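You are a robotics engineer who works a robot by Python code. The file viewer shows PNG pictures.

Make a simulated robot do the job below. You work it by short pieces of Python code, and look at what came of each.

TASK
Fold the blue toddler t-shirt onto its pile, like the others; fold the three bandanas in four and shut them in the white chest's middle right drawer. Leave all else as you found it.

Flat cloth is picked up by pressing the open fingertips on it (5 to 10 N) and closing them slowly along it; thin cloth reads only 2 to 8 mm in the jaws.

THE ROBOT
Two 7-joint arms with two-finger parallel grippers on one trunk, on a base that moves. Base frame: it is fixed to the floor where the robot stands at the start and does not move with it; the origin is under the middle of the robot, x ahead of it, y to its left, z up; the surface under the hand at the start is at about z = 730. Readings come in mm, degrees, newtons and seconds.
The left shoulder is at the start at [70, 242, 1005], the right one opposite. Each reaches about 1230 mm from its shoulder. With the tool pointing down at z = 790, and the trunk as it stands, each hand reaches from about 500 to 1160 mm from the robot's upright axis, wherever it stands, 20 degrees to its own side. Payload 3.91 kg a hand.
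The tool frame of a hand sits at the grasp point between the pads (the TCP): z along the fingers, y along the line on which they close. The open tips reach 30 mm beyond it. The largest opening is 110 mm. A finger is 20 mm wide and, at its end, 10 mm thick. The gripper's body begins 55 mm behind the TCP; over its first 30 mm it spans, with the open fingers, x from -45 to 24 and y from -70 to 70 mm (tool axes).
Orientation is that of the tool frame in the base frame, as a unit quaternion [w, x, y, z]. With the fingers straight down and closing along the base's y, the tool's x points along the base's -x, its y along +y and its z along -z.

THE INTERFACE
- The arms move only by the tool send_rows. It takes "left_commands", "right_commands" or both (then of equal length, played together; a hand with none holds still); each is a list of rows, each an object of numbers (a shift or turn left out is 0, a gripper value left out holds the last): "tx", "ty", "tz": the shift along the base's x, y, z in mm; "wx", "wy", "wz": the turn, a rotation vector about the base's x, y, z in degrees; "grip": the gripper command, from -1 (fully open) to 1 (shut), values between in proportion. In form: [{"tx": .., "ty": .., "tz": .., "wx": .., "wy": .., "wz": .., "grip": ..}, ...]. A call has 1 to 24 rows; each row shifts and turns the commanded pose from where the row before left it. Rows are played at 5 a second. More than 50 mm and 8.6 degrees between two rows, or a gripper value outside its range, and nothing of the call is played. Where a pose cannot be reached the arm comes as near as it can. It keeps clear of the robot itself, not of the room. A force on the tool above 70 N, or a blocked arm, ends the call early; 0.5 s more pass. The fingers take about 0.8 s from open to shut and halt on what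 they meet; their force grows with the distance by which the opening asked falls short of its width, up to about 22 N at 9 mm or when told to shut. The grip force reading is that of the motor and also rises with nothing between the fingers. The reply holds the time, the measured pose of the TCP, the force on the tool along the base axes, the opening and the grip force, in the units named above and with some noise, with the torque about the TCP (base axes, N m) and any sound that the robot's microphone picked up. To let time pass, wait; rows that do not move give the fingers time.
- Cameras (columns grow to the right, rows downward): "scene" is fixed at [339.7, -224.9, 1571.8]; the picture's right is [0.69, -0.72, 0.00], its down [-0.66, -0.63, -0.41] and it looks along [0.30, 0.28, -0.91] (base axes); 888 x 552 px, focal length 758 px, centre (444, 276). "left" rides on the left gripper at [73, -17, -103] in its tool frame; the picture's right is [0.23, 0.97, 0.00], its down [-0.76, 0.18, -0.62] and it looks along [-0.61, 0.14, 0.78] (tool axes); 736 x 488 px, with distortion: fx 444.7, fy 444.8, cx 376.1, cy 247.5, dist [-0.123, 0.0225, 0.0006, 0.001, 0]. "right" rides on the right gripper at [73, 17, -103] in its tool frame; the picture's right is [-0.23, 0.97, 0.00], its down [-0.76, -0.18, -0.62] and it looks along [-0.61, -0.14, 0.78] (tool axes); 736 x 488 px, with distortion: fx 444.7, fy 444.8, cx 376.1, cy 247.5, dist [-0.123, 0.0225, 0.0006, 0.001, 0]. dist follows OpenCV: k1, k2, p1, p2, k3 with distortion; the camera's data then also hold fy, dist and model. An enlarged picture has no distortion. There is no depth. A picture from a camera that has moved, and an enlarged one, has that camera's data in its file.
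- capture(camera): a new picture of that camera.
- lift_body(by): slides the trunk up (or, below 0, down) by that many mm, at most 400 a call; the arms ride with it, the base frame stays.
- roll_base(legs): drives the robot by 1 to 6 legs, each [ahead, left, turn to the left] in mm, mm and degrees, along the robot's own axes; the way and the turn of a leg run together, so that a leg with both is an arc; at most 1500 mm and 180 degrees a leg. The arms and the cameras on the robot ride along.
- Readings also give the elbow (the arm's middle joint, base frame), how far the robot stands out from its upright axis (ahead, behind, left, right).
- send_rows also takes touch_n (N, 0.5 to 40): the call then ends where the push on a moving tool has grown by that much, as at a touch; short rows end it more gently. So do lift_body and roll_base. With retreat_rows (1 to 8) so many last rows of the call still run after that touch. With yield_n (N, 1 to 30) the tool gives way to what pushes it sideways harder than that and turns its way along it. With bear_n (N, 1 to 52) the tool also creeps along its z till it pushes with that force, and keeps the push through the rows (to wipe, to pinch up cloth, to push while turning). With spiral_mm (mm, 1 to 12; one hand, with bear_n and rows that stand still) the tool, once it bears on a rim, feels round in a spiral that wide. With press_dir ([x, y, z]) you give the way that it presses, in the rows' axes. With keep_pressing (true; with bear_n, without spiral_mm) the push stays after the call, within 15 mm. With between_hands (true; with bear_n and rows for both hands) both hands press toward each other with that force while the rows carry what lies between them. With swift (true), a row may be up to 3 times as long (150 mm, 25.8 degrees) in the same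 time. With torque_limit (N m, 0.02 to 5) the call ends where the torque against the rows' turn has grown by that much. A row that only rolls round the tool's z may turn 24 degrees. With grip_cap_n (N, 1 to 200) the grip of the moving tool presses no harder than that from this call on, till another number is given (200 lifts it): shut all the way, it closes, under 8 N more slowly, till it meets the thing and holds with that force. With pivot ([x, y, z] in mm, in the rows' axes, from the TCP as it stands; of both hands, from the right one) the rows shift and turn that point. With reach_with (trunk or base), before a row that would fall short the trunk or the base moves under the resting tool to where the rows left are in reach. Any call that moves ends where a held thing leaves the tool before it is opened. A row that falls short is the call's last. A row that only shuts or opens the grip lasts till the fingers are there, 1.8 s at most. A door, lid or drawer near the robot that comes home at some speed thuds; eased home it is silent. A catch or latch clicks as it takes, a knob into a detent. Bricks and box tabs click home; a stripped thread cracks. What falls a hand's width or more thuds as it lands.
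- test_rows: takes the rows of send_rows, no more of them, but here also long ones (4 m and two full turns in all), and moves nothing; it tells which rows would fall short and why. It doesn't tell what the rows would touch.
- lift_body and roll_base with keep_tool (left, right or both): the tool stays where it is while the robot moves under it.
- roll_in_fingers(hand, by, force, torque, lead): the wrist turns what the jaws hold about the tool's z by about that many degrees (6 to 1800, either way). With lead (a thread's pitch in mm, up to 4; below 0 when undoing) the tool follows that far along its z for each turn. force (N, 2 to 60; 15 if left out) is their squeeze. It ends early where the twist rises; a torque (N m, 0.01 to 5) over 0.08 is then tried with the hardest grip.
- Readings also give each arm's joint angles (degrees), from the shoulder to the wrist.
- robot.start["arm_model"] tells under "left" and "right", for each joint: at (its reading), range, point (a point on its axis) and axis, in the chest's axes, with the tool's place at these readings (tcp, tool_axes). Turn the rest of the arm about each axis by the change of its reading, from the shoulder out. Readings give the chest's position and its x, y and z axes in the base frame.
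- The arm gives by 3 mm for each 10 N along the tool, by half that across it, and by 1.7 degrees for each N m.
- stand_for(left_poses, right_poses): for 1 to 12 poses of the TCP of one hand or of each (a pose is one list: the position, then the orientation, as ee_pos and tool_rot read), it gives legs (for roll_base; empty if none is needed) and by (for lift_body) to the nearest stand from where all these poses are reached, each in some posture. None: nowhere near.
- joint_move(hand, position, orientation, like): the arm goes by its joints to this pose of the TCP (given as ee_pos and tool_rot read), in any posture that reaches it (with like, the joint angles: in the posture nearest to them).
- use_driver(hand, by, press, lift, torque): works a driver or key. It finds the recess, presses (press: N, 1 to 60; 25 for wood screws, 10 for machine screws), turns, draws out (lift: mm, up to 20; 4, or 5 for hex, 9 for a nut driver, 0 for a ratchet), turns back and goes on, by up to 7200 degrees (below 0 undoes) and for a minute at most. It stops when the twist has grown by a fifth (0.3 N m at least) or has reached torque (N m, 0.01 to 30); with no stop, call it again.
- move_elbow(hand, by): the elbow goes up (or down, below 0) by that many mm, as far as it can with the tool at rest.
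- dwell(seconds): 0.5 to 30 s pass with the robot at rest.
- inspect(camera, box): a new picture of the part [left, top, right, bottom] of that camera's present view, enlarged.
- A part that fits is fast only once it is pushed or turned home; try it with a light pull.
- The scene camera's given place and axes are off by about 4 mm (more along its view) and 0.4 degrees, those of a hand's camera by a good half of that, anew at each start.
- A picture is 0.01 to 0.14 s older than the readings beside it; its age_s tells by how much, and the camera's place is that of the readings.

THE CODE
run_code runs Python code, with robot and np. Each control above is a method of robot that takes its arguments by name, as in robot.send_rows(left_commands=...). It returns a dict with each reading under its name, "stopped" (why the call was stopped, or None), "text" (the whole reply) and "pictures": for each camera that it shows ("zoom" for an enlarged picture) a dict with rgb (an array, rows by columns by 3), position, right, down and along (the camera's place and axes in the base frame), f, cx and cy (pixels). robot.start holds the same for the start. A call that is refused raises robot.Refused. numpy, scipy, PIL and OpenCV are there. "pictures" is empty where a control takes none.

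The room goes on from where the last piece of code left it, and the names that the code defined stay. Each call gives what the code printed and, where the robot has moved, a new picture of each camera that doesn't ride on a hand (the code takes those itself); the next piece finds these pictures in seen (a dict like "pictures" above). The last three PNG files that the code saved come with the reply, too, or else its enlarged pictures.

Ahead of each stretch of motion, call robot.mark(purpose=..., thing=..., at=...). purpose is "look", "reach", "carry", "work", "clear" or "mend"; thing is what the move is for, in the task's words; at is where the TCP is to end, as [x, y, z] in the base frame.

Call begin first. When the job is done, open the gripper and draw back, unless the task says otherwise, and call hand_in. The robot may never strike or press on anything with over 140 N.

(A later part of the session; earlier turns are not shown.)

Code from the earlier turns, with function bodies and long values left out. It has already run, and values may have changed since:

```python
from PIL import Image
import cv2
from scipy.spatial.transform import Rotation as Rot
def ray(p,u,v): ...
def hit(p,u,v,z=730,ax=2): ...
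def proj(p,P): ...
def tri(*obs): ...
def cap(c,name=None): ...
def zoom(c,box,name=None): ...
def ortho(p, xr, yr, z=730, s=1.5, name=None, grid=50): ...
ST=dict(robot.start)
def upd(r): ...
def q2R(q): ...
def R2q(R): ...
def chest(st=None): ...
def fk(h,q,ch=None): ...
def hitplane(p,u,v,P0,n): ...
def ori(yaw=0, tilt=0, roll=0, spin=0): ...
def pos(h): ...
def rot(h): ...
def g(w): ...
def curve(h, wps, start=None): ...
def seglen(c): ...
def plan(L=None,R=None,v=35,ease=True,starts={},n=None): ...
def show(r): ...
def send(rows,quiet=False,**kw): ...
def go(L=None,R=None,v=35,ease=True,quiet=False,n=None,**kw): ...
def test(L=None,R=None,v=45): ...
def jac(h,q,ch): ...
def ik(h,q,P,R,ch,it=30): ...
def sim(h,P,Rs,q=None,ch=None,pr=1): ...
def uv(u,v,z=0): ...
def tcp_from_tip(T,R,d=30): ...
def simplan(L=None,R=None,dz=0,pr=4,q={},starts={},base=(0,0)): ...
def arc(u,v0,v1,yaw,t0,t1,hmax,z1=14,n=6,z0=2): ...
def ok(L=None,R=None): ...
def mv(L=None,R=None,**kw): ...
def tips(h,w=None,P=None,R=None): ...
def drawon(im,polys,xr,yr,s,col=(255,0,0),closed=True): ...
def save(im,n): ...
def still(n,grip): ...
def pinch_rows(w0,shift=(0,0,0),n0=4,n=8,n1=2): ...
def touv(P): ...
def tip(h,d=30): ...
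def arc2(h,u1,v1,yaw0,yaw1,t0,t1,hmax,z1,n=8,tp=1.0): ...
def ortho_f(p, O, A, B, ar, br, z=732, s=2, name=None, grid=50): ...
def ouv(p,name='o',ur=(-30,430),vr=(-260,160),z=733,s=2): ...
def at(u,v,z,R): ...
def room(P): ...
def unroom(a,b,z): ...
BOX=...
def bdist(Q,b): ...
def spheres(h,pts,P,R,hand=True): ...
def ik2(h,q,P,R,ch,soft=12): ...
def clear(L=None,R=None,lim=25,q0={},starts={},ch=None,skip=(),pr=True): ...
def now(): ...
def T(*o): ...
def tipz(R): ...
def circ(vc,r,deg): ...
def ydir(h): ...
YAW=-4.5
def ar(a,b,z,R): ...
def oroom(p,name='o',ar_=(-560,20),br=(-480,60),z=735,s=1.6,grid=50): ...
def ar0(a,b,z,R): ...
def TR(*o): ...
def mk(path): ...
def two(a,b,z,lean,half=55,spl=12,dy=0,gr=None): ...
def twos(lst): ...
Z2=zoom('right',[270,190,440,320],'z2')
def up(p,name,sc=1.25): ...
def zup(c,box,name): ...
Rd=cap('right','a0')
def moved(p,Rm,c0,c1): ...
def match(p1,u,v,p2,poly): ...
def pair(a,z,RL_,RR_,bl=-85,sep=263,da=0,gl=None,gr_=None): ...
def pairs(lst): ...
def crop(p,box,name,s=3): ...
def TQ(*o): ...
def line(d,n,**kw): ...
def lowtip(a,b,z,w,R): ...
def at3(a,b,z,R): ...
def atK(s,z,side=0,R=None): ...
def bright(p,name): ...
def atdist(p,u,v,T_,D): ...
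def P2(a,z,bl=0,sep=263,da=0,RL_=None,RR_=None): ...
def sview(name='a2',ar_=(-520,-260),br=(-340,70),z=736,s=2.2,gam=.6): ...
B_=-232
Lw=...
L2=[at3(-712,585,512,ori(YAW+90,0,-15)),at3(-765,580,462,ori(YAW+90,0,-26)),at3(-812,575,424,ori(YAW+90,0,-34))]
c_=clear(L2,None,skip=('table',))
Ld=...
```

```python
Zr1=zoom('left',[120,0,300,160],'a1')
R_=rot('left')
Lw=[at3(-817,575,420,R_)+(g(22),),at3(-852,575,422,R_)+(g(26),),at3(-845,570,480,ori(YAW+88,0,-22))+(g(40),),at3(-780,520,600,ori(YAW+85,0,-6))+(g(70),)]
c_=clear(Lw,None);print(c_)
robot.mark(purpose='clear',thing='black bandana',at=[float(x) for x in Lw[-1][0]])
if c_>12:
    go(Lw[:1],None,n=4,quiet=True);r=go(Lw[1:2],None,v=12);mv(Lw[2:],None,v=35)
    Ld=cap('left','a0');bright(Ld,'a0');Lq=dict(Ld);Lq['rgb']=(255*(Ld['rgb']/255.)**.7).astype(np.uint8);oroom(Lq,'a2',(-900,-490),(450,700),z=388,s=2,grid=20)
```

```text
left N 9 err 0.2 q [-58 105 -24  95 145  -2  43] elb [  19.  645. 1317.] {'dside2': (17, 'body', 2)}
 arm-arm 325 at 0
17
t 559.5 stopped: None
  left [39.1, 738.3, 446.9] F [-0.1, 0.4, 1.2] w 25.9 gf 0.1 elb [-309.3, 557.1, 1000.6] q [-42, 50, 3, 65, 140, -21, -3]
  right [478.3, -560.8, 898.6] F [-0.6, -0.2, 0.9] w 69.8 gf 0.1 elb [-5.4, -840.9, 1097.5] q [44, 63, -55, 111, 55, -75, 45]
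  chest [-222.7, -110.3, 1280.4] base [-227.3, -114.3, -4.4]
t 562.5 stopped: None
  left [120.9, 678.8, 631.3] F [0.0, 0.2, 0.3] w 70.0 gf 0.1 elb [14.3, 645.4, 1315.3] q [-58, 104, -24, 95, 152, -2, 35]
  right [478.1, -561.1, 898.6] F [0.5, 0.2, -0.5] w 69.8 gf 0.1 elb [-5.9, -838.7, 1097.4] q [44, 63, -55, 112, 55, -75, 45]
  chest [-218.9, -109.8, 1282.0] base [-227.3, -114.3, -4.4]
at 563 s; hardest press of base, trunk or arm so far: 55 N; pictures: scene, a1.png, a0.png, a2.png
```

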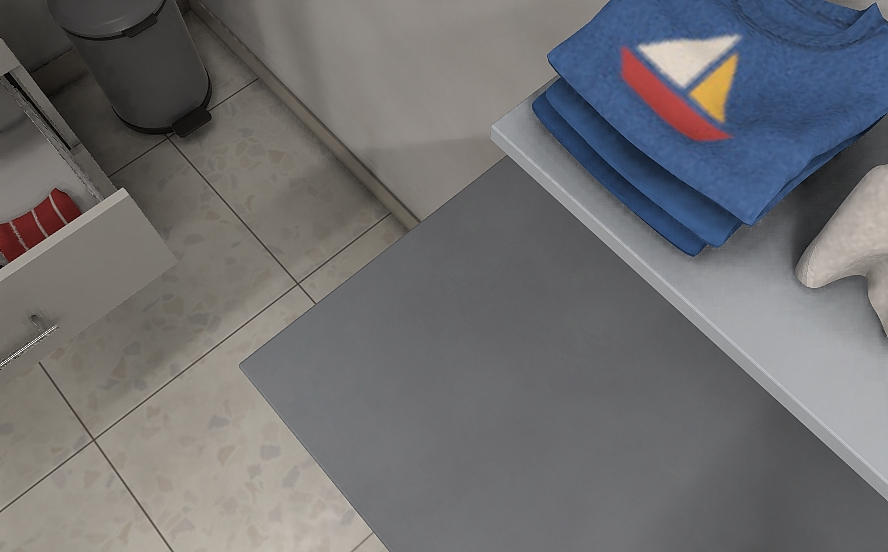

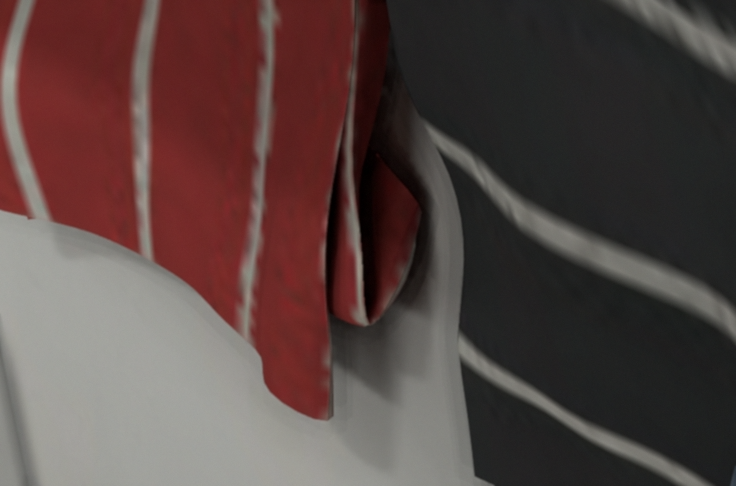

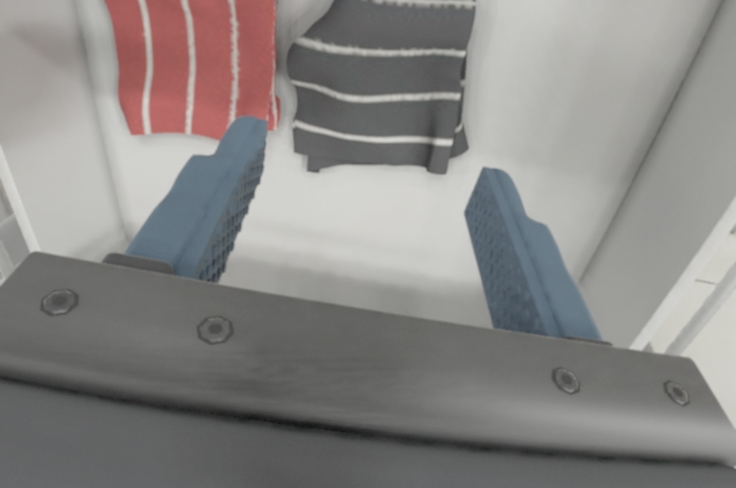

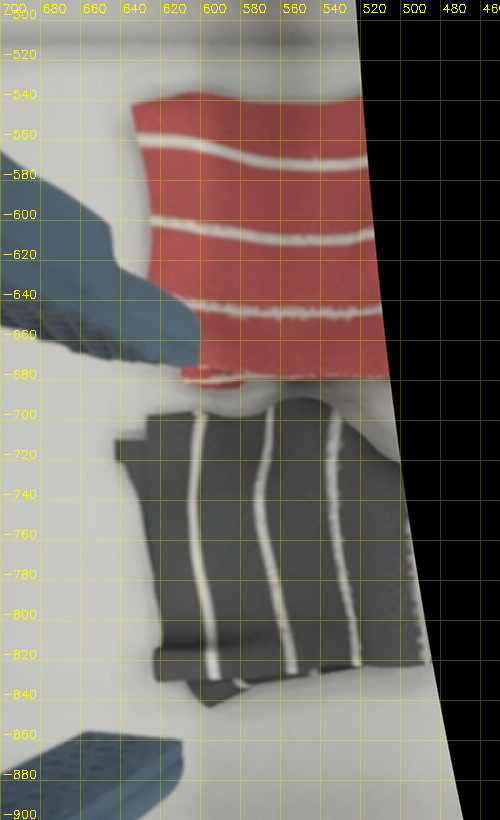

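```python
Za=zoom('left',[265,0,490,190],'a0');bright(Za,'a0');Zb=zoom('left',[260,0,380,90],'a1');bright(Zb,'a1');Zc=zoom('left',[400,80,500,190],'a2');bright(Zc,'a2')
```

```text
at 563 s; hardest press of base, trunk or arm so far: 55 N; pictures: a0.png, a1.png, a2.png
```

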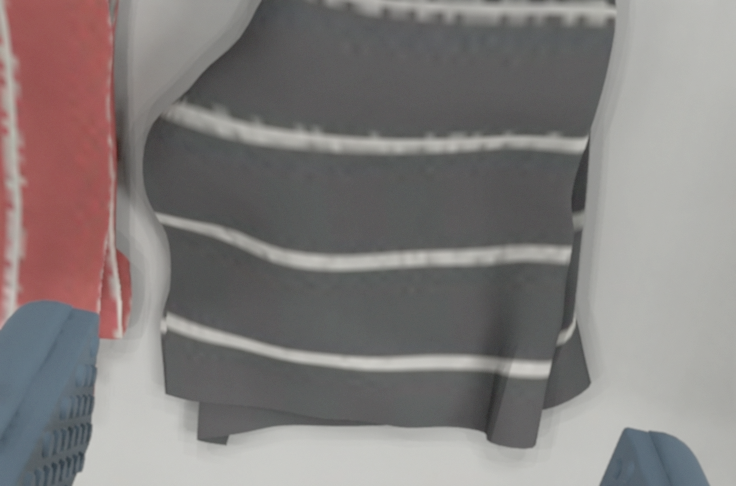

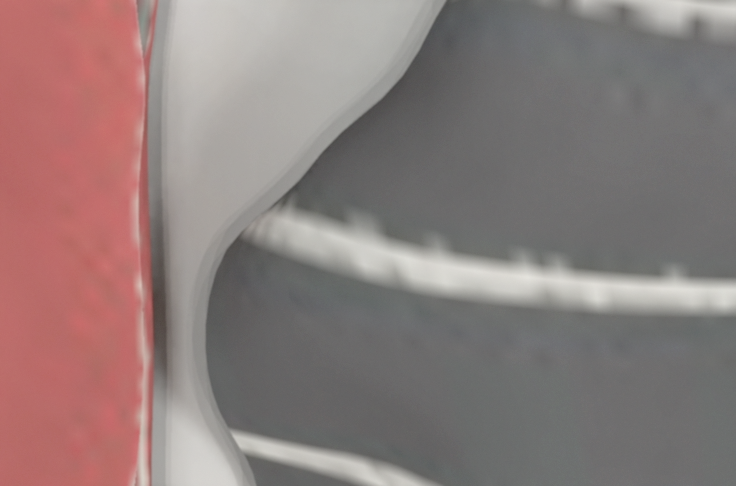

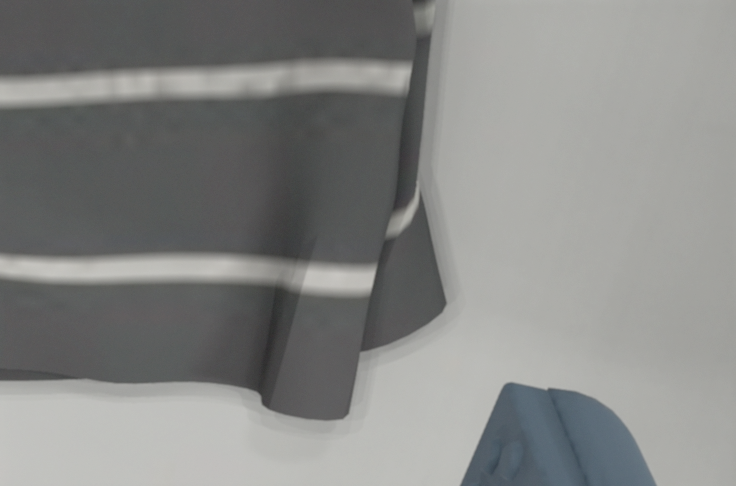

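```python
Rp=cap('right','a0');Zp=zoom('right',[305,155,485,325],'a0');bright(Zp,'a0');Zp2=zoom('right',[400,155,480,235],'a1');bright(Zp2,'a1');crop(Rd,(0,130,130,340),'a2',4)
```

```text
at 563 s; hardest press of base, trunk or arm so far: 55 N; pictures: a0.png, a1.png, a2.png
```

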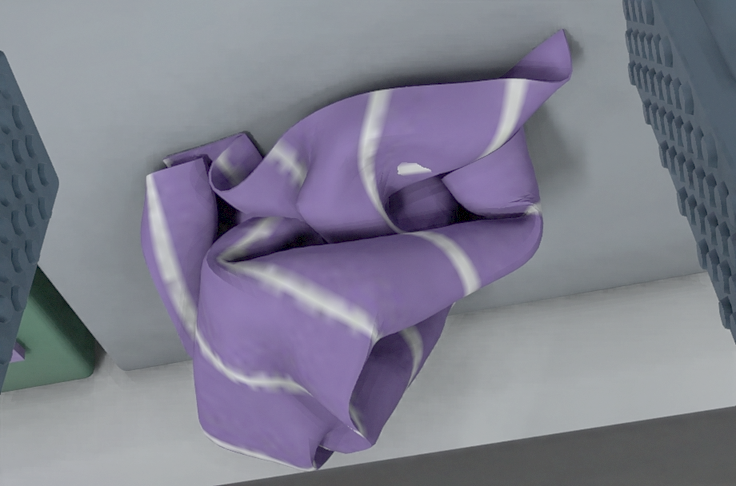

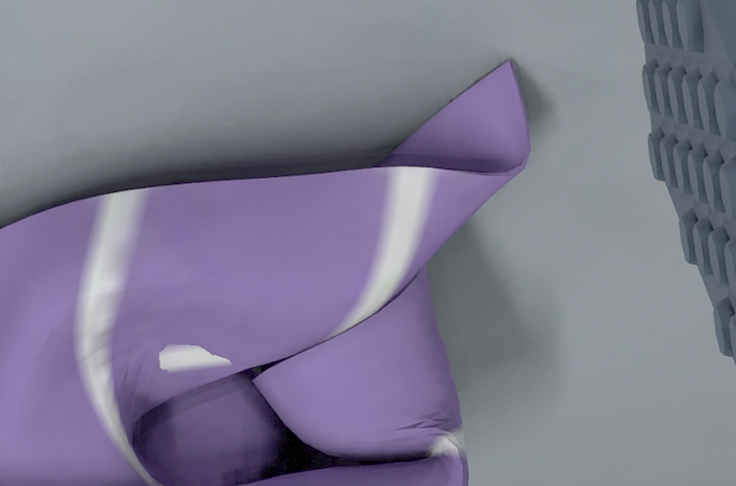

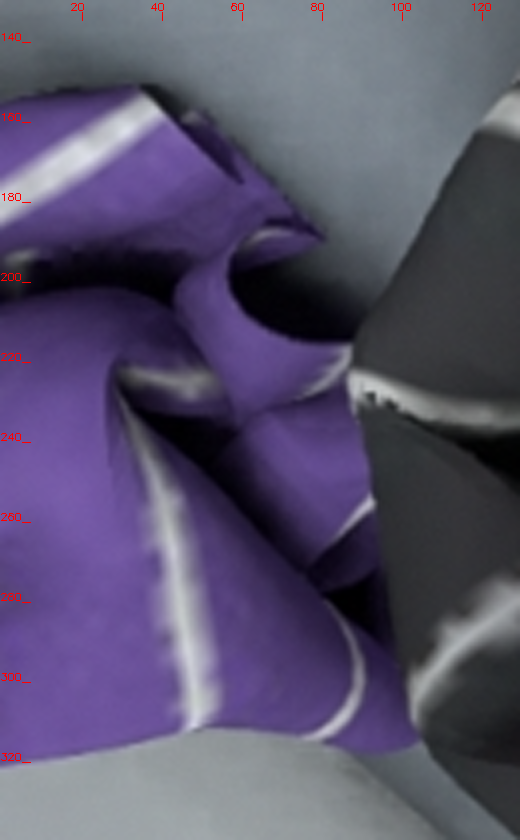

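```python
print('tip',TR((Zp2,512,60),(Z2,590,117)),room(hit(Zp2,512,60,730.5)).round(1))
print('bend',TR((Zp2,527,165),(Z2,589,152)))
print('stripe front',TR((Zp2,413,168),(Z2,548,138)),'stripe back',TR((Zp2,345,330),(Z2,505,192)))
print('stripe2 front',TR((Zp2,125,190),(Z2,432,111)))
print('low edge',room(hit(Zp2,380,163,730.5)).round(1),'lobe',TR((Zp2,450,440),(Z2,521,259)))
for z in(735,745,755):print(room(hit(Zp2,470,222,z)).round(),room(hit(Zp2,428,272,z)).round())
Pq=dict(Rp);oroom(Pq,'a0',(-200,-40),(-790,-590),z=742,s=4,grid=10)
```

```text
tip (array([-151. , -639.2,   -0.3]), [0.0, 0.0]) [[-152.  -639.3  730.5]]
bend (array([-150.2, -640.6,   16.9]), [0.2, 0.2])
stripe front (array([-153. , -655.1,   16. ]), [0.0, 0.0]) stripe back (array([-141.3, -667.5,   31.4]), [0.2, 0.2])
stripe2 front (array([-151.8, -693. ,    9.2]), [0.2, 0.2])
low edge [[-136.2 -658.6  730.5]] lobe (array([-115.9, -656.2,   34.9]), [0.1, 0.1])
[[-125. -647.  735.]] [[-115. -654.  735.]]
[[-138. -648.  745.]] [[-129. -655.  745.]]
[[-151. -649.  755.]] [[-142. -655.  755.]]
at 563 s; hardest press of base, trunk or arm so far: 55 N; pictures: a0.png
```

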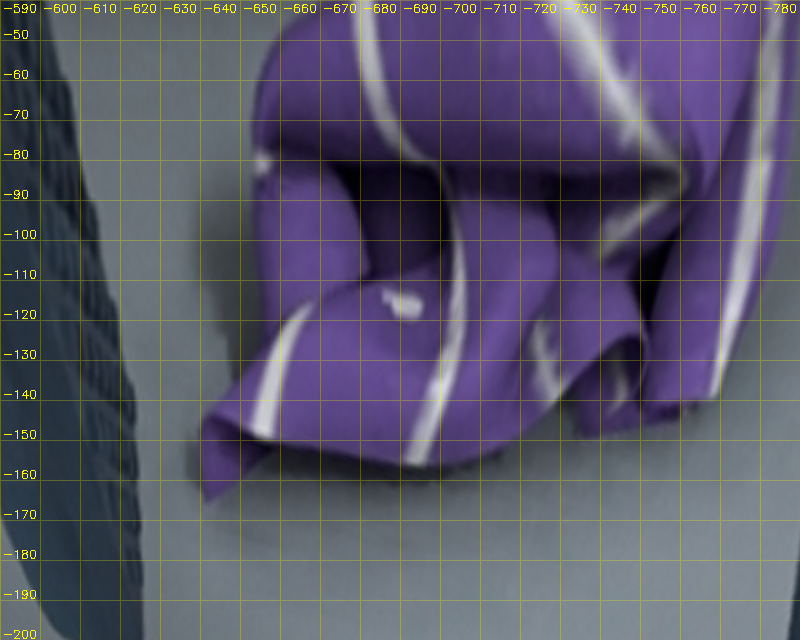

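```python
BOX['heaps']=([-160,-790,730],[0,-650,830])
Rg=ori(YAW-53,40,0);hd=np.radians(-53);u2=np.array([np.cos(hd),np.sin(hd)]);fr=np.array([u2[1],-u2[0]]);K=np.array([-151,-639.3]);print(fr)
def atK(s,z,side=0,R=None):
    p=K+u2*s+fr*side;return ar(p[0],p[1],z,Rg if R is None else R)
Rw=[ar(-250,-610,80,ori(YAW-32,32))+(g(45),),atK(-22,22,6)+(g(34),)]
Lw=[at3(-680,430,770,ori(YAW+25,0,0))+(g(60),),at3(-500,200,880,ori(YAW-60,25))+(g(50),),ar0(-400,60,180,ori(YAW-90,40))+(g(40),)]
c_=clear(Lw,Rw,skip=('heaps','table'));print(c_)
```

```text
[-0.8 -0.6]
left N 32 err 0.0 q [-59 122  24 108 153 -37 -96] elb [ 165.  560. 1406.] {}
right N 32 err 0.1 q [ 45  35 -59  85  15 -91  95] elb [ 142. -665.  973.] {}
 arm-arm 325 at 22
80
at 563 s; hardest press of base, trunk or arm so far: 55 N; pictures: none, as the robot has not moved
```

```python
import inspect as _i
print(BOX)
print(ST.keys())
p=cap('scene'); save(p['rgb'],'sc.png') if False else None
```

```text
{'shelf': ([-254, -1500, 1096], [0, -143, 1119]), 'pile': ([-236, -322, 1119], [0, -145, 1180]), 'stuff': ([-240, -1100, 1119], [0, -360, 1200]), 'wall': ([0, -3000, 0], [100, 3000, 2500]), 'table': ([-495, -825, 690], [0, -5, 730]), 'heaps': ([-160, -790, 730], [0, -650, 830]), 'green': ([-610, -1750, 0], [0, -825, 740]), 'toy': ([-620, -1550, 740], [-280, -1120, 900]), 'chest': ([-1630, 712, 0], [-440, 1250, 830]), 'cstuff': ([-1630, 900, 830], [-440, 1250, 1100]), 'dfront': ([-1042, 388, 340], [-456, 410, 588]), 'dhandle': ([-835, 345, 452], [-665, 390, 470]), 'dside': ([-502, 410, 340], [-470, 715, 530]), 'dside2': ([-1030, 410, 340], [-1000, 715, 530]), 'thandle': ([-835, 670, 678], [-665, 715, 695]), 'dfloor': ([-1000, 410, 340], [-502, 820, 372])}
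dict_keys(['stopped', 'text', 'clock', 'left_ee_pos', 'left_tool_rot', 'left_ft_force', 'left_ft_torque', 'left_gripper_width', 'left_finger_force', 'left_joint angles', 'left_elbow', 'right_ee_pos', 'right_tool_rot', 'right_ft_force', 'right_ft_torque', 'right_gripper_width', 'right_finger_force', 'right_joint angles', 'right_elbow', 'trunk travel left (down, up)', 'robot x, y, heading', 'stands out', 'chest position', 'chest axes', 'pictures', 'arm_model', 'left hand out of reach, approached as far as the arm can', "left joints allow a turn about the tool's z of", "right joints allow a turn about the tool's z of", 'left_mean force', 'right_mean force', 'the left forearm leant on something, up to 60 N', 'hardest press of base, trunk or arm so far', 'stops so far', 'stopped in row 4 (left hand)', 'stopped in row 9 (left hand)'])
at 563 s; hardest press of base, trunk or arm so far: 55 N; pictures: none, as the robot has not moved
```

```python
S=robot.capture(camera='scene')['pictures']['scene'];bright(S,'s.png')
Rr=robot.capture(camera='right')['pictures']['right'];bright(Rr,'r.png')
Ll=robot.capture(camera='left')['pictures']['left'];bright(Ll,'l.png')
print(K,u2,fr,Lw,Rw)
print(ST['left_joint angles'],ST['right_joint angles'],ST['left_elbow'],ST['right_elbow'],ST['chest position'])
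print(robot.start['arm_model']['left'])
```

```text
[-151.  -639.3] [ 0.6 -0.8] [-0.8 -0.6] [(array([215.8, 580. , 800. ]), array([[-0.9, -0.4,  0. ],
       [-0.4,  0.9,  0. ],
       [ 0. ,  0. , -1. ]]), -0.09090909090909083), (array([371.8, 348.1, 907.2]), array([[-0.4,  0.9,  0.2],
       [ 0.8,  0.4, -0.4],
       [-0.4,  0. , -0.9]]), 0.09090909090909094), (array([467.5, 208.4, 933. ]), array([[ 0.1,  1. , -0.1],
       [ 0.8, -0.1, -0.6],
       [-0.6,  0. , -0.8]]), 0.2727272727272727)] [(array([ 550.1, -481. ,  840.7]), array([[-0.7,  0.6,  0.4],
       [ 0.5,  0.8, -0.3],
       [-0.5,  0. , -0.8]]), 0.18181818181818177), (array([ 632.1, -495.9,  781.4]), array([[-0.4,  0.8,  0.3],
       [ 0.6,  0.5, -0.5],
       [-0.6,  0. , -0.8]]), 0.38181818181818183)]
[-57.6, 103.9, -23.8, 94.8, 151.8, -2.3, 35.3] [43.6, 63.0, -55.3, 111.5, 55.2, -74.9, 44.9] [14.3, 645.4, 1315.3] [-5.9, -838.7, 1097.4] [-218.9, -109.8, 1282.0]
{'at': [81.3, 33.15, -60.72, 110.43, 91.12, -115.32, 75.6], 'range': [[-66.0, 170.0], [-23.0, 147.0], [-147.0, 147.0], [2, 145.5], [-164.0, 164.0], [-115.0, 115.0], [-172.0, 172.0]], 'point': [[61.4, 157.8, 1.0], [61.4, 244.4, 0.8], [195.8, 333.1, -18.8], [529.7, 512.9, -48.9], [600.4, 382.8, 21.5], [674.6, 86.0, 168.6], [675.4, 85.8, 113.6]], 'axis': [[0.0, -1.0, 0.0019], [0.1427, 0.0019, 0.9898], [-0.8287, -0.5466, 0.1205], [0.1402, -0.4112, -0.9007], [-0.2184, 0.8744, -0.4332], [-0.9683, -0.2494, -0.0151], [-0.0162, 0.0022, 0.9999]], 'slides': [False, False, False, False, False, False, False], 'tcp': [677.6, 85.5, -21.4], 'tool_axes': [[-0.9999, -0.0007, -0.0162], [-0.0007, 1.0, -0.0022], [0.0162, -0.0022, -0.9999]]}
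at 563 s; hardest press of base, trunk or arm so far: 55 N; pictures: s.png.png, r.png.png, l.png.png
```

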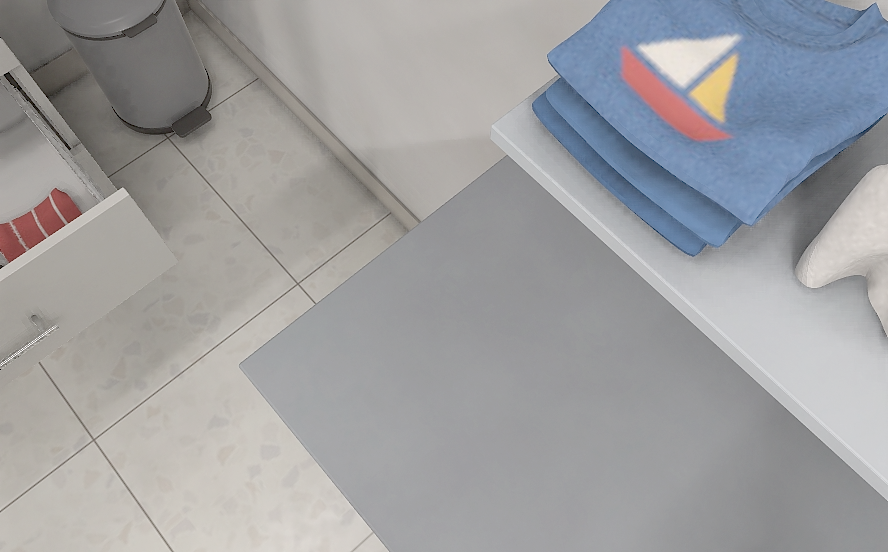

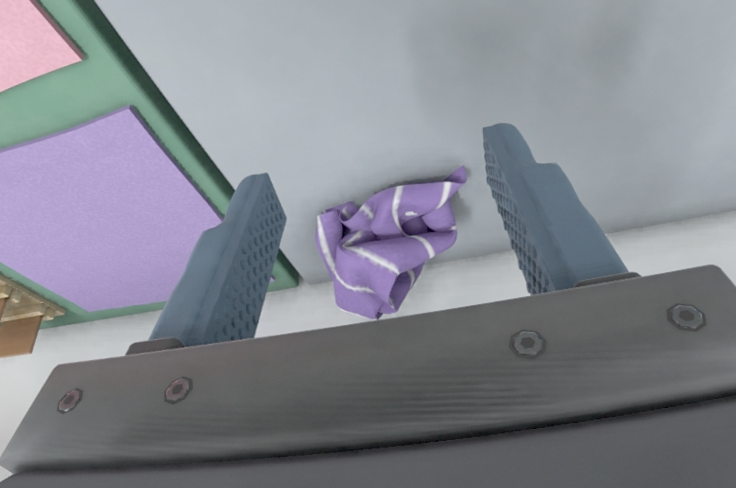

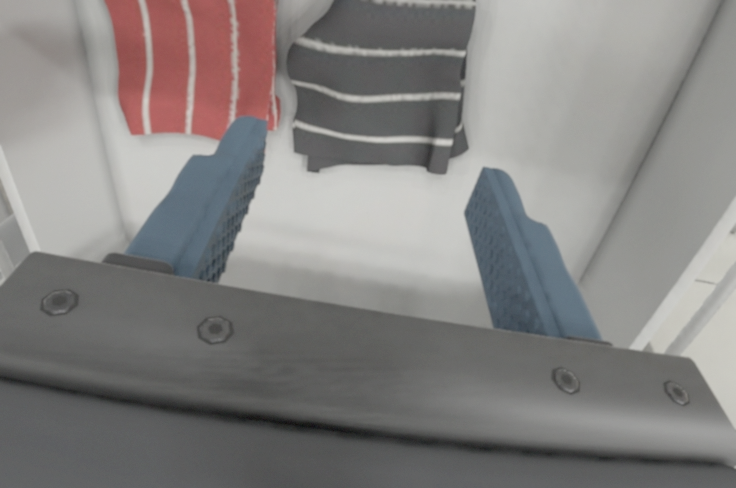

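```python
ch=chest()
Pt,Rt=ar0(-400,60,180,ori(YAW-90,40))
for like in ([20,65,-33,108,116,-64,-75],[40,50,-50,108,100,-70,-60]):
    q,e,pts=ik('left',np.array(like,float),Pt,Rt,ch);print(q.round(),e,pts[3].round())
print(clear(Lw[:1],Rw))
```

```text
[ 31.  65. -38. 108. 103. -72. -64.] 0.026237413154308067 [  47.  597. 1081.]
[ 35.  67. -44. 108. 105. -69. -64.] 0.024647267482380525 [  52.  603. 1102.]
left N 11 err 0.0 q [-44 128 -34 113 123  -7  22] elb [ 131.  551. 1488.] {}
right N 11 err 0.0 q [ 45  35 -59  85  15 -91  95] elb [ 142. -665.  973.] {'heaps': (49, 'body', 11)}
 arm-arm 325 at 11
49
at 563 s; hardest press of base, trunk or arm so far: 55 N; pictures: none, as the robot has not moved
```

```python
def jclear(h,q0,q1,n=16,ch=None):
    ch=ch or chest();res={}
    for i,t in enumerate(np.linspace(0,1,n)):
        q=np.array(q0)*(1-t)+np.array(q1)*t;pts,P,Rm,J=jac(h,q,ch)
        s=spheres(h,pts,P,Rm);Q=room(np.array([x[0] for x in s]));rad=np.array([x[1] for x in s])
        for nme,b in BOX.items():
            d=bdist(Q,b)-rad;k=d.argmin()
            if d[k]<res.get(nme,(1e9,))[0]: res[nme]=(round(d[k]),s[k][2],i)
        if i%2==0: print(i,room(P).round(),Rm[:,2].round(2),pts[3].round())
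    print({k:v for k,v in res.items() if v[0]<120})
q0=ST['left_joint angles'];q1=[31,65,-38,108,103,-72,-64]
jclear('left',q0,q1)
P1=(pos('left')+np.array([10,-15,120]),rot('left'))
clear([P1],None);jclear('left',clear.q['left'],q1)
```

```text
0 [[-778.  522.  628.]] [ 0.1 -0.  -1. ] [  14.  648. 1314.]
2 [[-733.  466.  640.]] [ 0.2 -0.2 -1. ] [ -30.  660. 1303.]
4 [[-683.  404.  658.]] [ 0.2 -0.4 -0.9] [ -64.  666. 1275.]
6 [[-628.  340.  685.]] [ 0.2 -0.5 -0.8] [ -83.  667. 1237.]
8 [[-572.  276.  722.]] [ 0.1 -0.6 -0.8] [ -85.  661. 1192.]
10 [[-517.  214.  771.]] [ 0.1 -0.7 -0.7] [ -67.  650. 1149.]
12 [[-464.  157.  831.]] [ 0.  -0.7 -0.7] [ -32.  633. 1112.]
14 [[-417.  104.  902.]] [-0.  -0.7 -0.7] [  19.  610. 1088.]
{'dfront': (101, 'body', 5), 'thandle': (98, 'body', 0)}
left N 5 err 0.0 q [-30 114 -49 107 148  -3  42] elb [  14.  626. 1436.] {}
 arm-arm 325 at 5
0 [[-771.  507.  751.]] [ 0.1 -0.  -1. ] [  14.  626. 1436.]
2 [[-729.  441.  736.]] [ 0.1 -0.2 -1. ] [ -28.  647. 1397.]
4 [[-679.  375.  734.]] [ 0.1 -0.4 -0.9] [ -58.  661. 1348.]
6 [[-626.  312.  745.]] [ 0.1 -0.5 -0.8] [ -73.  667. 1292.]
8 [[-572.  252.  770.]] [ 0.1 -0.6 -0.8] [ -72.  665. 1236.]
10 [[-518.  197.  805.]] [ 0.  -0.7 -0.8] [ -54.  655. 1181.]
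12 [[-466.  147.  852.]] [-0.  -0.7 -0.7] [ -22.  637. 1133.]
14 [[-418.  101.  909.]] [-0.  -0.7 -0.8] [  22.  612. 1096.]
{}
at 563 s; hardest press of base, trunk or arm so far: 55 N; pictures: none, as the robot has not moved
```

```python
robot.mark(purpose='reach',thing='purple bandana',at=[float(x) for x in Rw[-1][0]])
P1=(pos('left')+np.array([30,-45,110]),rot('left'),g(50))
if clear([P1],Rw)>15: mv([P1],Rw)
Ra=robot.capture(camera='right')['pictures']['right'];bright(Ra,'r')
```

```text
left N 11 err 0.1 q [-39 116 -41 108 149   0  45] elb [  53.  614. 1430.] {}
right N 11 err 0.0 q [ 45  35 -59  85  15 -91  95] elb [ 142. -665.  973.] {'heaps': (49, 'body', 11)}
 arm-arm 325 at 11
t 565.9 stopped: None
  left [148.8, 634.5, 739.6] F [0.5, -0.1, 0.6] w 50.1 gf 0.0 elb [50.5, 612.6, 1426.3] q [-39, 116, -41, 108, 154, 0, 40]
  right [631.2, -498.0, 781.4] F [0.3, 0.4, 0.4] w 33.6 gf 0.0 elb [140.3, -667.2, 967.3] q [45, 35, -58, 86, 14, -91, 94]
  chest [-218.0, -108.5, 1280.6] base [-227.3, -114.3, -4.4]
at 566 s; hardest press of base, trunk or arm so far: 55 N; pictures: scene, r.png
```

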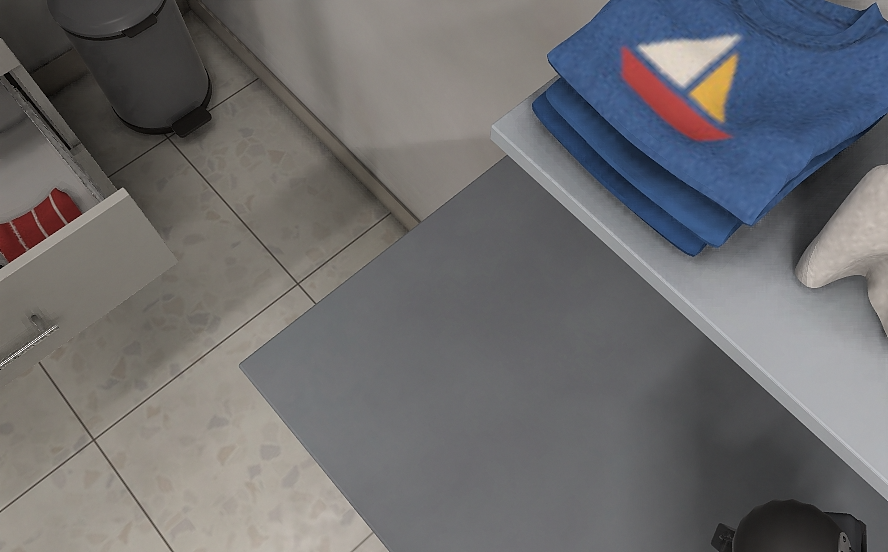

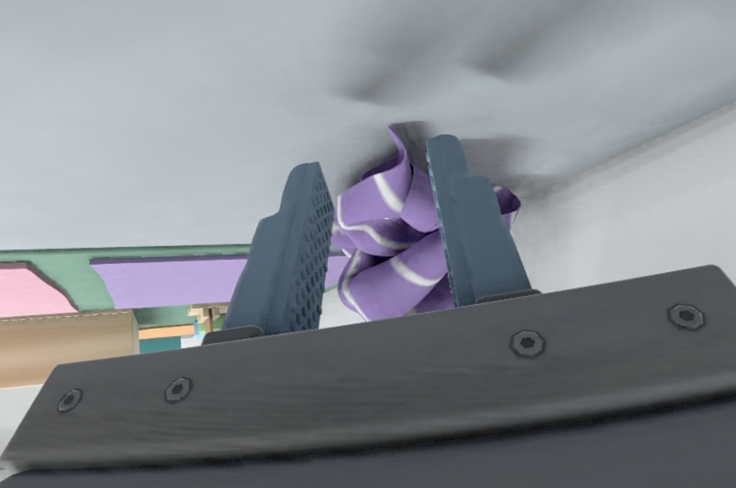

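```python
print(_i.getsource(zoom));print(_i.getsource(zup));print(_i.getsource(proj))
Z=robot.inspect(camera='right',box=[270,80,500,260])['pictures']['zoom']
im=(255*(Z['rgb']/255.)**.6).astype(np.uint8).copy()
Pg=atK(12,2,6)
for t in tips('right',32,Pg[0],Pg[1]):
    pts=np.array([proj(Z,x) for x in t]).reshape(-1,2).astype(np.int32);cv2.polylines(im,[pts],True,(255,0,0),1)
k=np.array(proj(Z,unroom(K[0],K[1],731))).ravel().astype(int);cv2.circle(im,tuple(map(int,k)),4,(0,255,0),1)
save(im[::-1,::-1].copy(),'z');print(im.shape)
```

```text
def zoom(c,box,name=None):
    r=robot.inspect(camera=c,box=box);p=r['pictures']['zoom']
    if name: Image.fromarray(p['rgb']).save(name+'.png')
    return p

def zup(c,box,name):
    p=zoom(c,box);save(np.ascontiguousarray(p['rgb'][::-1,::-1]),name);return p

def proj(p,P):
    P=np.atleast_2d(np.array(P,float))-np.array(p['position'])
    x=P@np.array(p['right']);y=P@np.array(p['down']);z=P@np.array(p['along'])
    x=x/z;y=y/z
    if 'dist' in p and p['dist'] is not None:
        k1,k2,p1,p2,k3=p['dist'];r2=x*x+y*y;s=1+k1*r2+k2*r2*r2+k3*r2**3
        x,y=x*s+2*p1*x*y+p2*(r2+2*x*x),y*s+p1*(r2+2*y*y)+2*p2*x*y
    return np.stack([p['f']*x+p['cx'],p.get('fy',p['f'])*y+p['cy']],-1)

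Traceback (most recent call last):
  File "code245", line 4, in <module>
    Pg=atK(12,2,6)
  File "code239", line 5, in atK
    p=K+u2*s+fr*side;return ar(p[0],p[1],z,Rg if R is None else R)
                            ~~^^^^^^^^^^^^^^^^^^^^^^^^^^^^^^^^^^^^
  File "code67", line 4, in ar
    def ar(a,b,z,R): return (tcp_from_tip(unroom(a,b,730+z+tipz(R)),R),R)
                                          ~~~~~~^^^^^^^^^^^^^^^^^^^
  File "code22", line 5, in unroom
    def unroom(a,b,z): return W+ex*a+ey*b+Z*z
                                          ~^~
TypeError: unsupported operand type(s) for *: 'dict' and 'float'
at 566 s; hardest press of base, trunk or arm so far: 55 N; pictures: 847_zoom.png
```

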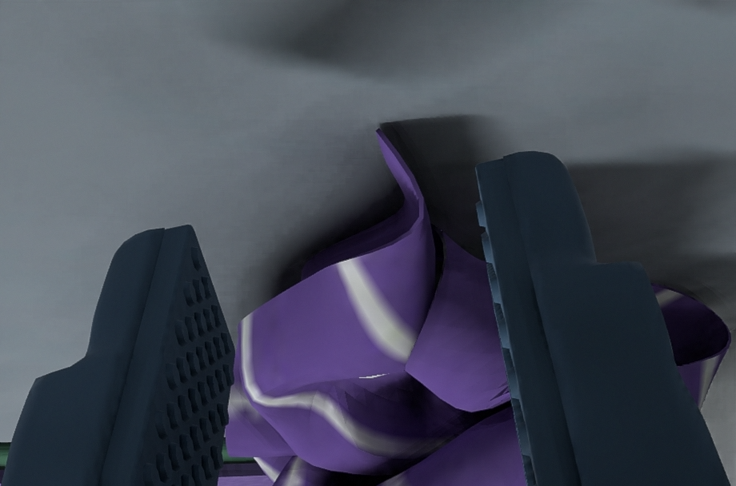

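```python
Zm=Z;Z=np.array([0,0,1.])
im=(255*(Zm['rgb']/255.)**.6).astype(np.uint8).copy()
Pg=atK(12,2,6)
for t in tips('right',32,Pg[0],Pg[1]):
    pts=np.array([proj(Zm,x) for x in t]).reshape(-1,2).astype(np.int32);cv2.polylines(im,[pts],True,(255,0,0),1)
for t in tips('right'):
    pts=np.array([proj(Zm,x) for x in t]).reshape(-1,2).astype(np.int32);cv2.polylines(im,[pts],True,(255,255,0),1)
k=np.array(proj(Zm,unroom(K[0],K[1],731))).ravel().astype(int);cv2.circle(im,tuple(map(int,k)),4,(0,255,0),1)
save(im[::-1,::-1].copy(),'z');print(im.shape, room(hit(Zm,380,127,731)))
```

```text
(486, 736, 3) [[-154.1 -637.5  731. ]]
at 566 s; hardest press of base, trunk or arm so far: 55 N; pictures: z.png
```

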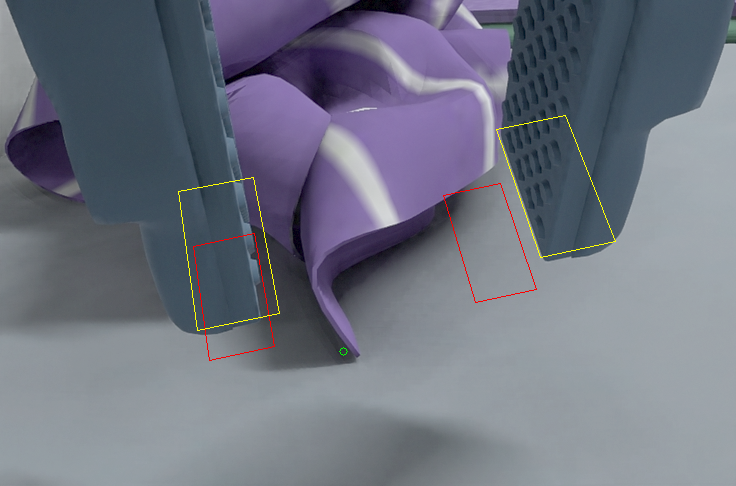

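```python
def sK(P):
    r=room(P).ravel();d=r[:2]-K;return np.round([d@u2,d@fr,r[2]-730.5],1)
for nm,(u,v) in dict(tip=(358,355),top=(315,280),mid=(335,243),stripe=(400,225),far=(495,170),base=(300,255),tuck=(330,118)).items():
    print(nm,[sK(hit(Zm,735-u,485-v,730.5+z)) for z in (0,8,17,25,35)])
crop(Rr,[420,150,480,220],'c1') if False else None
im=Image.fromarray((255*(Rr['rgb']/255.)**.6).astype(np.uint8)).crop((400,150,490,240)).resize((900,900),Image.BICUBIC);im.save('c1.png')
for nm,(u,v) in dict(top=(315,280),stripe=(400,225),mid=(335,243)).items():
    print(nm,[proj(Rr,hit(Zm,735-u,485-v,730.5+z)).round(1) for z in (8,17,25,35)])
```

```text
tip [array([-1.6,  2.1,  0. ]), array([-17.3,   0.9,   8. ]), array([-35. ,  -0.5,  17. ]), array([-50.7,  -1.7,  25. ]), array([-70.3,  -3.2,  35. ])]
top [array([29.1, -0.9,  0. ]), array([10.5, -1.8,  8. ]), array([-10.6,  -2.8,  17. ]), array([-29.2,  -3.8,  25. ]), array([-52.6,  -4.9,  35. ])]
mid [array([44.2,  4.7,  0. ]), array([24.1,  3.3,  8. ]), array([ 1.4,  1.6, 17. ]), array([-18.7,   0.2,  25. ]), array([-43.9,  -1.7,  35. ])]
stripe [array([46.5, 17.8,  0. ]), array([26.1, 15. ,  8. ]), array([ 3.2, 12. , 17. ]), array([-17.1,   9.2,  25. ]), array([-42.6,   5.8,  35. ])]
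far [array([66.3, 42.2,  0. ]), array([44. , 37.1,  8. ]), array([18.9, 31.3, 17. ]), array([-3.4, 26.2, 25. ]), array([-31.2,  19.9,  35. ])]
base [array([41.9, -2.2,  0. ]), array([22., -3.,  8.]), array([-0.4, -3.9, 17. ]), array([-20.4,  -4.7,  25. ]), array([-45.3,  -5.7,  35. ])]
tuck [array([130.1,  15. ,   0. ]), array([101.7,  12.5,   8. ]), array([69.6,  9.8, 17. ]), array([41.2,  7.3, 25. ]), array([ 5.6,  4.2, 35. ])]
top [array([[457.6, 180.7]]), array([[480.6, 175.7]]), array([[502.9, 170.8]]), array([[533.4, 164.3]])]
stripe [array([[429.8, 183. ]]), array([[455.2, 177.7]]), array([[479.8, 172.7]]), array([[513.5, 165.8]])]
mid [array([[441.3, 187.1]]), array([[465.4, 181.6]]), array([[488.8, 176.3]]), array([[520.9, 169.1]])]
at 566 s; hardest press of base, trunk or arm so far: 55 N; pictures: c1.png
```

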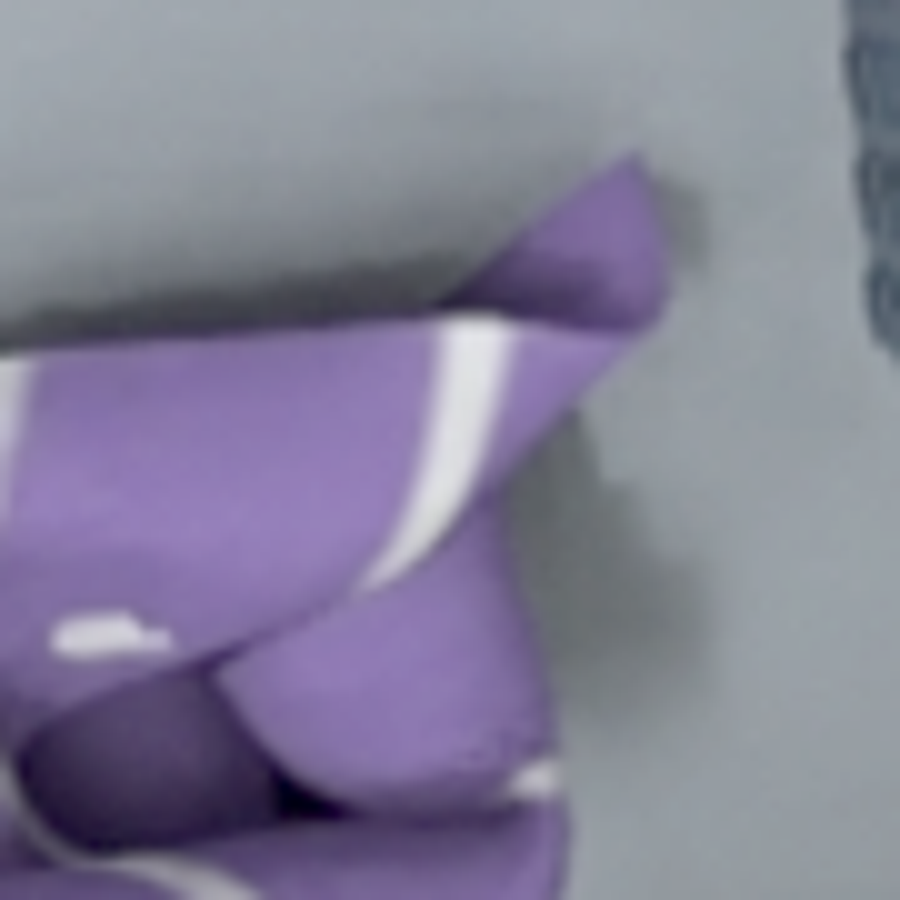

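```python
Pg=atK(13,2,3)
robot.mark(purpose='reach',thing='purple bandana',at=[float(x) for x in Pg[0]])
mv(None,[atK(-2,8,3)+(g(30),),Pg+(g(28),)],v=15)
r=send({'right_commands':[dict(tz=0.4,grip=g(14)),dict(tz=0.6,grip=1),dict(tz=1,grip=1),dict(tz=1,grip=1),dict(tz=1,grip=1),dict(grip=1)]})
Zm=zup('right',[270,80,500,260],'z')
```

```text
t 567.2 stopped: None
  left [148.9, 634.5, 739.7] F [-0.7, -0.2, 1.1] w 50.1 gf 0.0 elb [50.5, 612.6, 1426.3] q [-39, 116, -41, 108, 154, 0, 40]
  right [654.3, -522.8, 763.2] F [-0.1, 0.4, -0.4] w 28.0 gf 0.3 elb [144.2, -662.5, 968.2] q [45, 35, -58, 80, 14, -87, 92]
  chest [-217.9, -108.6, 1280.7] base [-227.3, -114.3, -4.4]
t 569.7 stopped: None
  left [149.0, 634.5, 739.6] F [0.2, 0.0, -0.3] w 50.1 gf 0.1 elb [50.5, 612.6, 1426.3] q [-39, 116, -41, 108, 154, 0, 40]
  right [654.6, -523.8, 767.0] F [-0.4, 0.9, -0.8] w 1.9 gf 10.9 elb [148.3, -663.3, 967.6] q [45, 35, -58, 81, 14, -87, 92]
  chest [-217.8, -108.6, 1280.7] base [-227.3, -114.3, -4.4]
at 570 s; hardest press of base, trunk or arm so far: 55 N; pictures: scene, z.png
```

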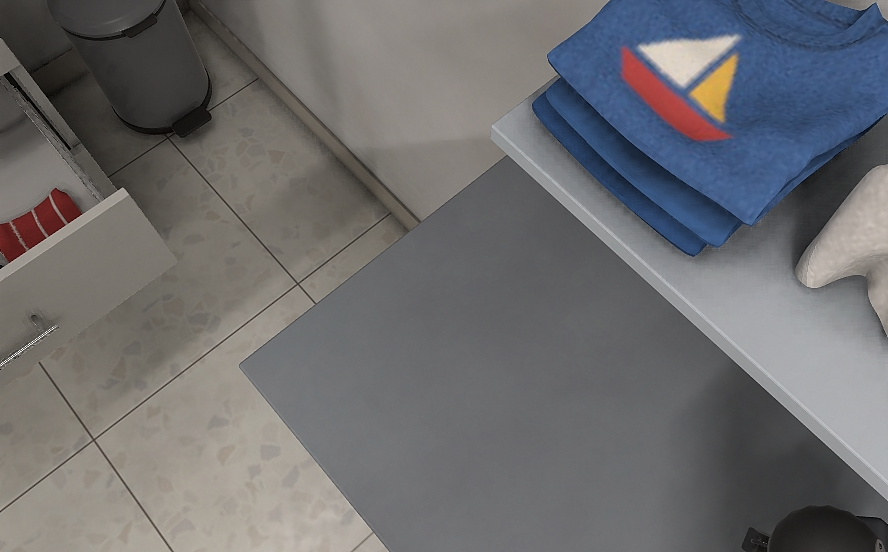

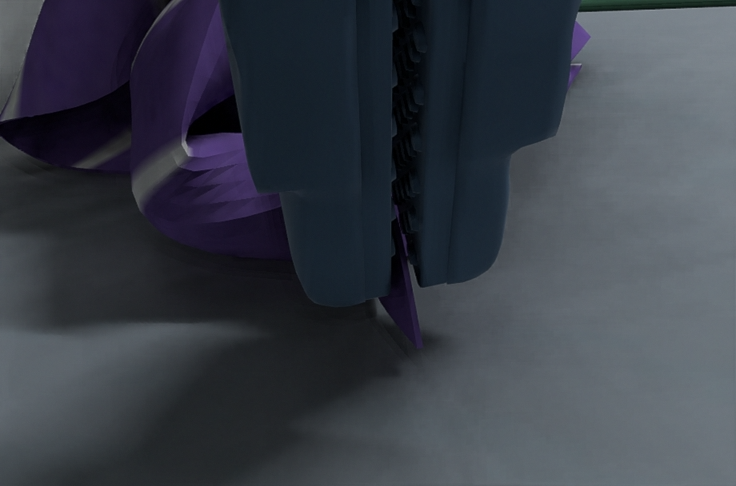

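```python
Rw=[ar0(-225,-590,80,ori(YAW-28,30,0)),ar0(-350,-450,250,ori(YAW+35,8,-12)),ar0(-400,-280,385,ori(YAW+85,0,-30)),ar0(-400,-185,415,ori(YAW+105,0,-40))]
print(clear(None,Rw),ok(None,Rw))
Rl=[ar0(-400,-270,260,ori(YAW+112,0,-48)),ar0(-400,-455,32,ori(YAW+120,0,-55))]
print(clear(None,Rw+Rl),ok(None,Rw+Rl))
```

```text
right N 29 err 0.0 q [ 86  24 -81 125  51 -93  -8] elb [ 319. -577. 1251.] {'shelf': (57, 'fore2', 7), 'table': (47, 'cam', 0), 'heaps': (13, 'body', 0)}
 arm-arm 325 at 4
13 True
right N 43 err 0.0 q [ 55  58 -99 120  -8 -39  -9] elb [  53. -810. 1099.] {'shelf': (57, 'fore2', 7), 'table': (26, 'body', 43), 'heaps': (13, 'body', 0)}
 arm-arm 325 at 4
13 True
at 570 s; hardest press of base, trunk or arm so far: 55 N; pictures: scene
```

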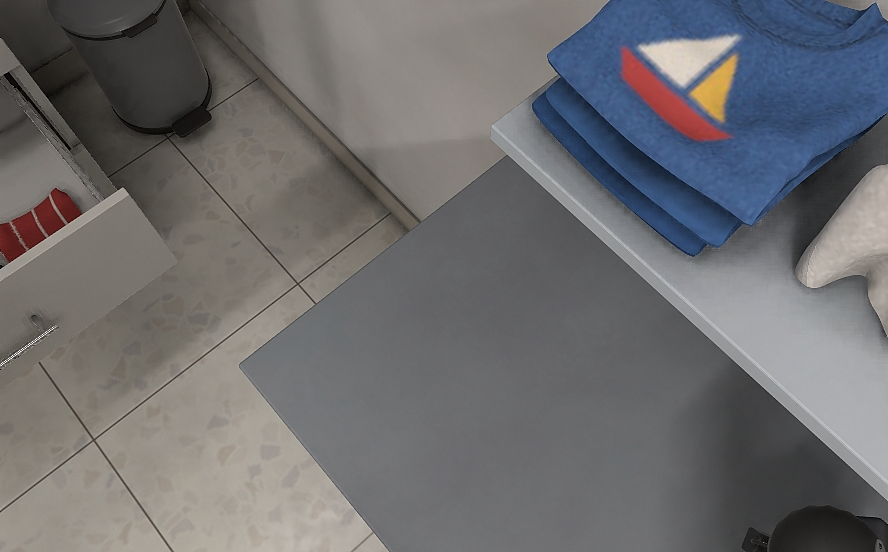

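```python
BOX.pop('heaps',None)
robot.mark(purpose='carry',thing='purple bandana',at=[float(x) for x in Rw[-1][0]])
mv(None,Rw)
Pt,Rt=ar0(-400,90,180,ori(YAW-90,40))
q1,e,_=ik('left',np.array([31,65,-38,108,103,-72,-64.]),Pt,Rt,chest());print(q1.round(),e)
jclear('left',ST['left_joint angles'],q1)
```

```text
t 576.7 stopped: None
  left [149.0, 634.5, 739.7] F [-0.3, -0.1, 0.2] w 50.1 gf 0.1 elb [49.5, 609.6, 1428.5] q [-39, 116, -42, 108, 154, 0, 40]
  right [425.8, -58.1, 1165.7] F [-0.7, -0.2, -1.0] w 1.9 gf 11.6 elb [319.3, -581.5, 1258.0] q [87, 24, -82, 125, 51, -93, -7]
  chest [-216.7, -106.5, 1279.9] base [-227.3, -114.3, -4.4]
[ 30.  67. -37. 107. 105. -72. -66.] 0.00616729058833191
0 [[-749.  479.  736.]] [ 0.1 -0.  -1. ] [  53.  619. 1425.]
2 [[-713.  426.  732.]] [ 0.1 -0.2 -1. ] [   1.  643. 1397.]
4 [[-669.  371.  736.]] [ 0.1 -0.4 -0.9] [ -39.  660. 1356.]
6 [[-622.  317.  751.]] [ 0.1 -0.5 -0.8] [ -64.  669. 1304.]
8 [[-573.  265.  774.]] [ 0.1 -0.6 -0.8] [ -71.  670. 1248.]
10 [[-523.  216.  807.]] [ 0.1 -0.7 -0.7] [ -60.  662. 1193.]
12 [[-472.  171.  850.]] [-0.  -0.7 -0.7] [ -31.  646. 1143.]
14 [[-423.  129.  903.]] [-0.  -0.7 -0.8] [  12.  623. 1103.]
{}
at 577 s; hardest press of base, trunk or arm so far: 55 N; pictures: scene
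```

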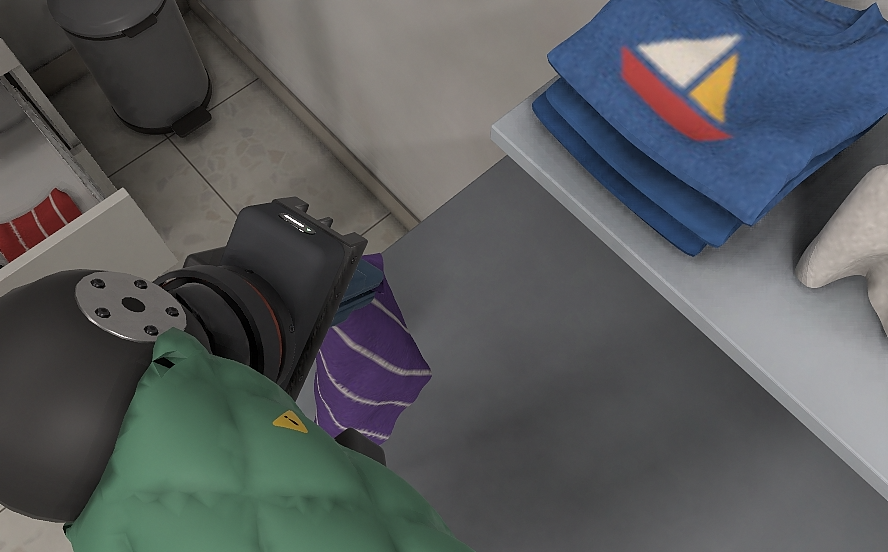

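```python
def quat(R):
    x,y,z,w=Rot.from_matrix(R).as_quat();return [float(w),float(x),float(y),float(z)]
robot.mark(purpose='reach',thing='purple bandana',at=[float(x) for x in Pt])
show(upd(robot.joint_move(hand='left',position=[float(x) for x in Pt],orientation=quat(Rt),like=[float(x) for x in q1])))
La=robot.capture(camera='left')['pictures']['left'];save((255*(La['rgb'][::-1,::-1]/255.)**.6).astype(np.uint8),'l')
Ra=robot.capture(camera='right')['pictures']['right'];save((255*(Ra['rgb'][::-1,::-1]/255.)**.6).astype(np.uint8),'r')
```

```text
t 582.3 stopped: None
  left [469.4, 236.8, 933.8] F [0.0, 0.8, -0.2] w 50.1 gf 0.0 elb [33.1, 600.7, 1086.0] q [28, 66, -36, 107, 105, -73, -67]
  right [426.1, -58.0, 1166.1] F [0.7, 1.0, -0.2] w 1.9 gf 11.0 elb [320.5, -580.3, 1261.2] q [87, 24, -82, 125, 51, -93, -7]
  chest [-216.2, -107.9, 1279.9] base [-227.3, -114.3, -4.4]
at 583 s; hardest press of base, trunk or arm so far: 55 N; pictures: scene, l.png, r.png
```

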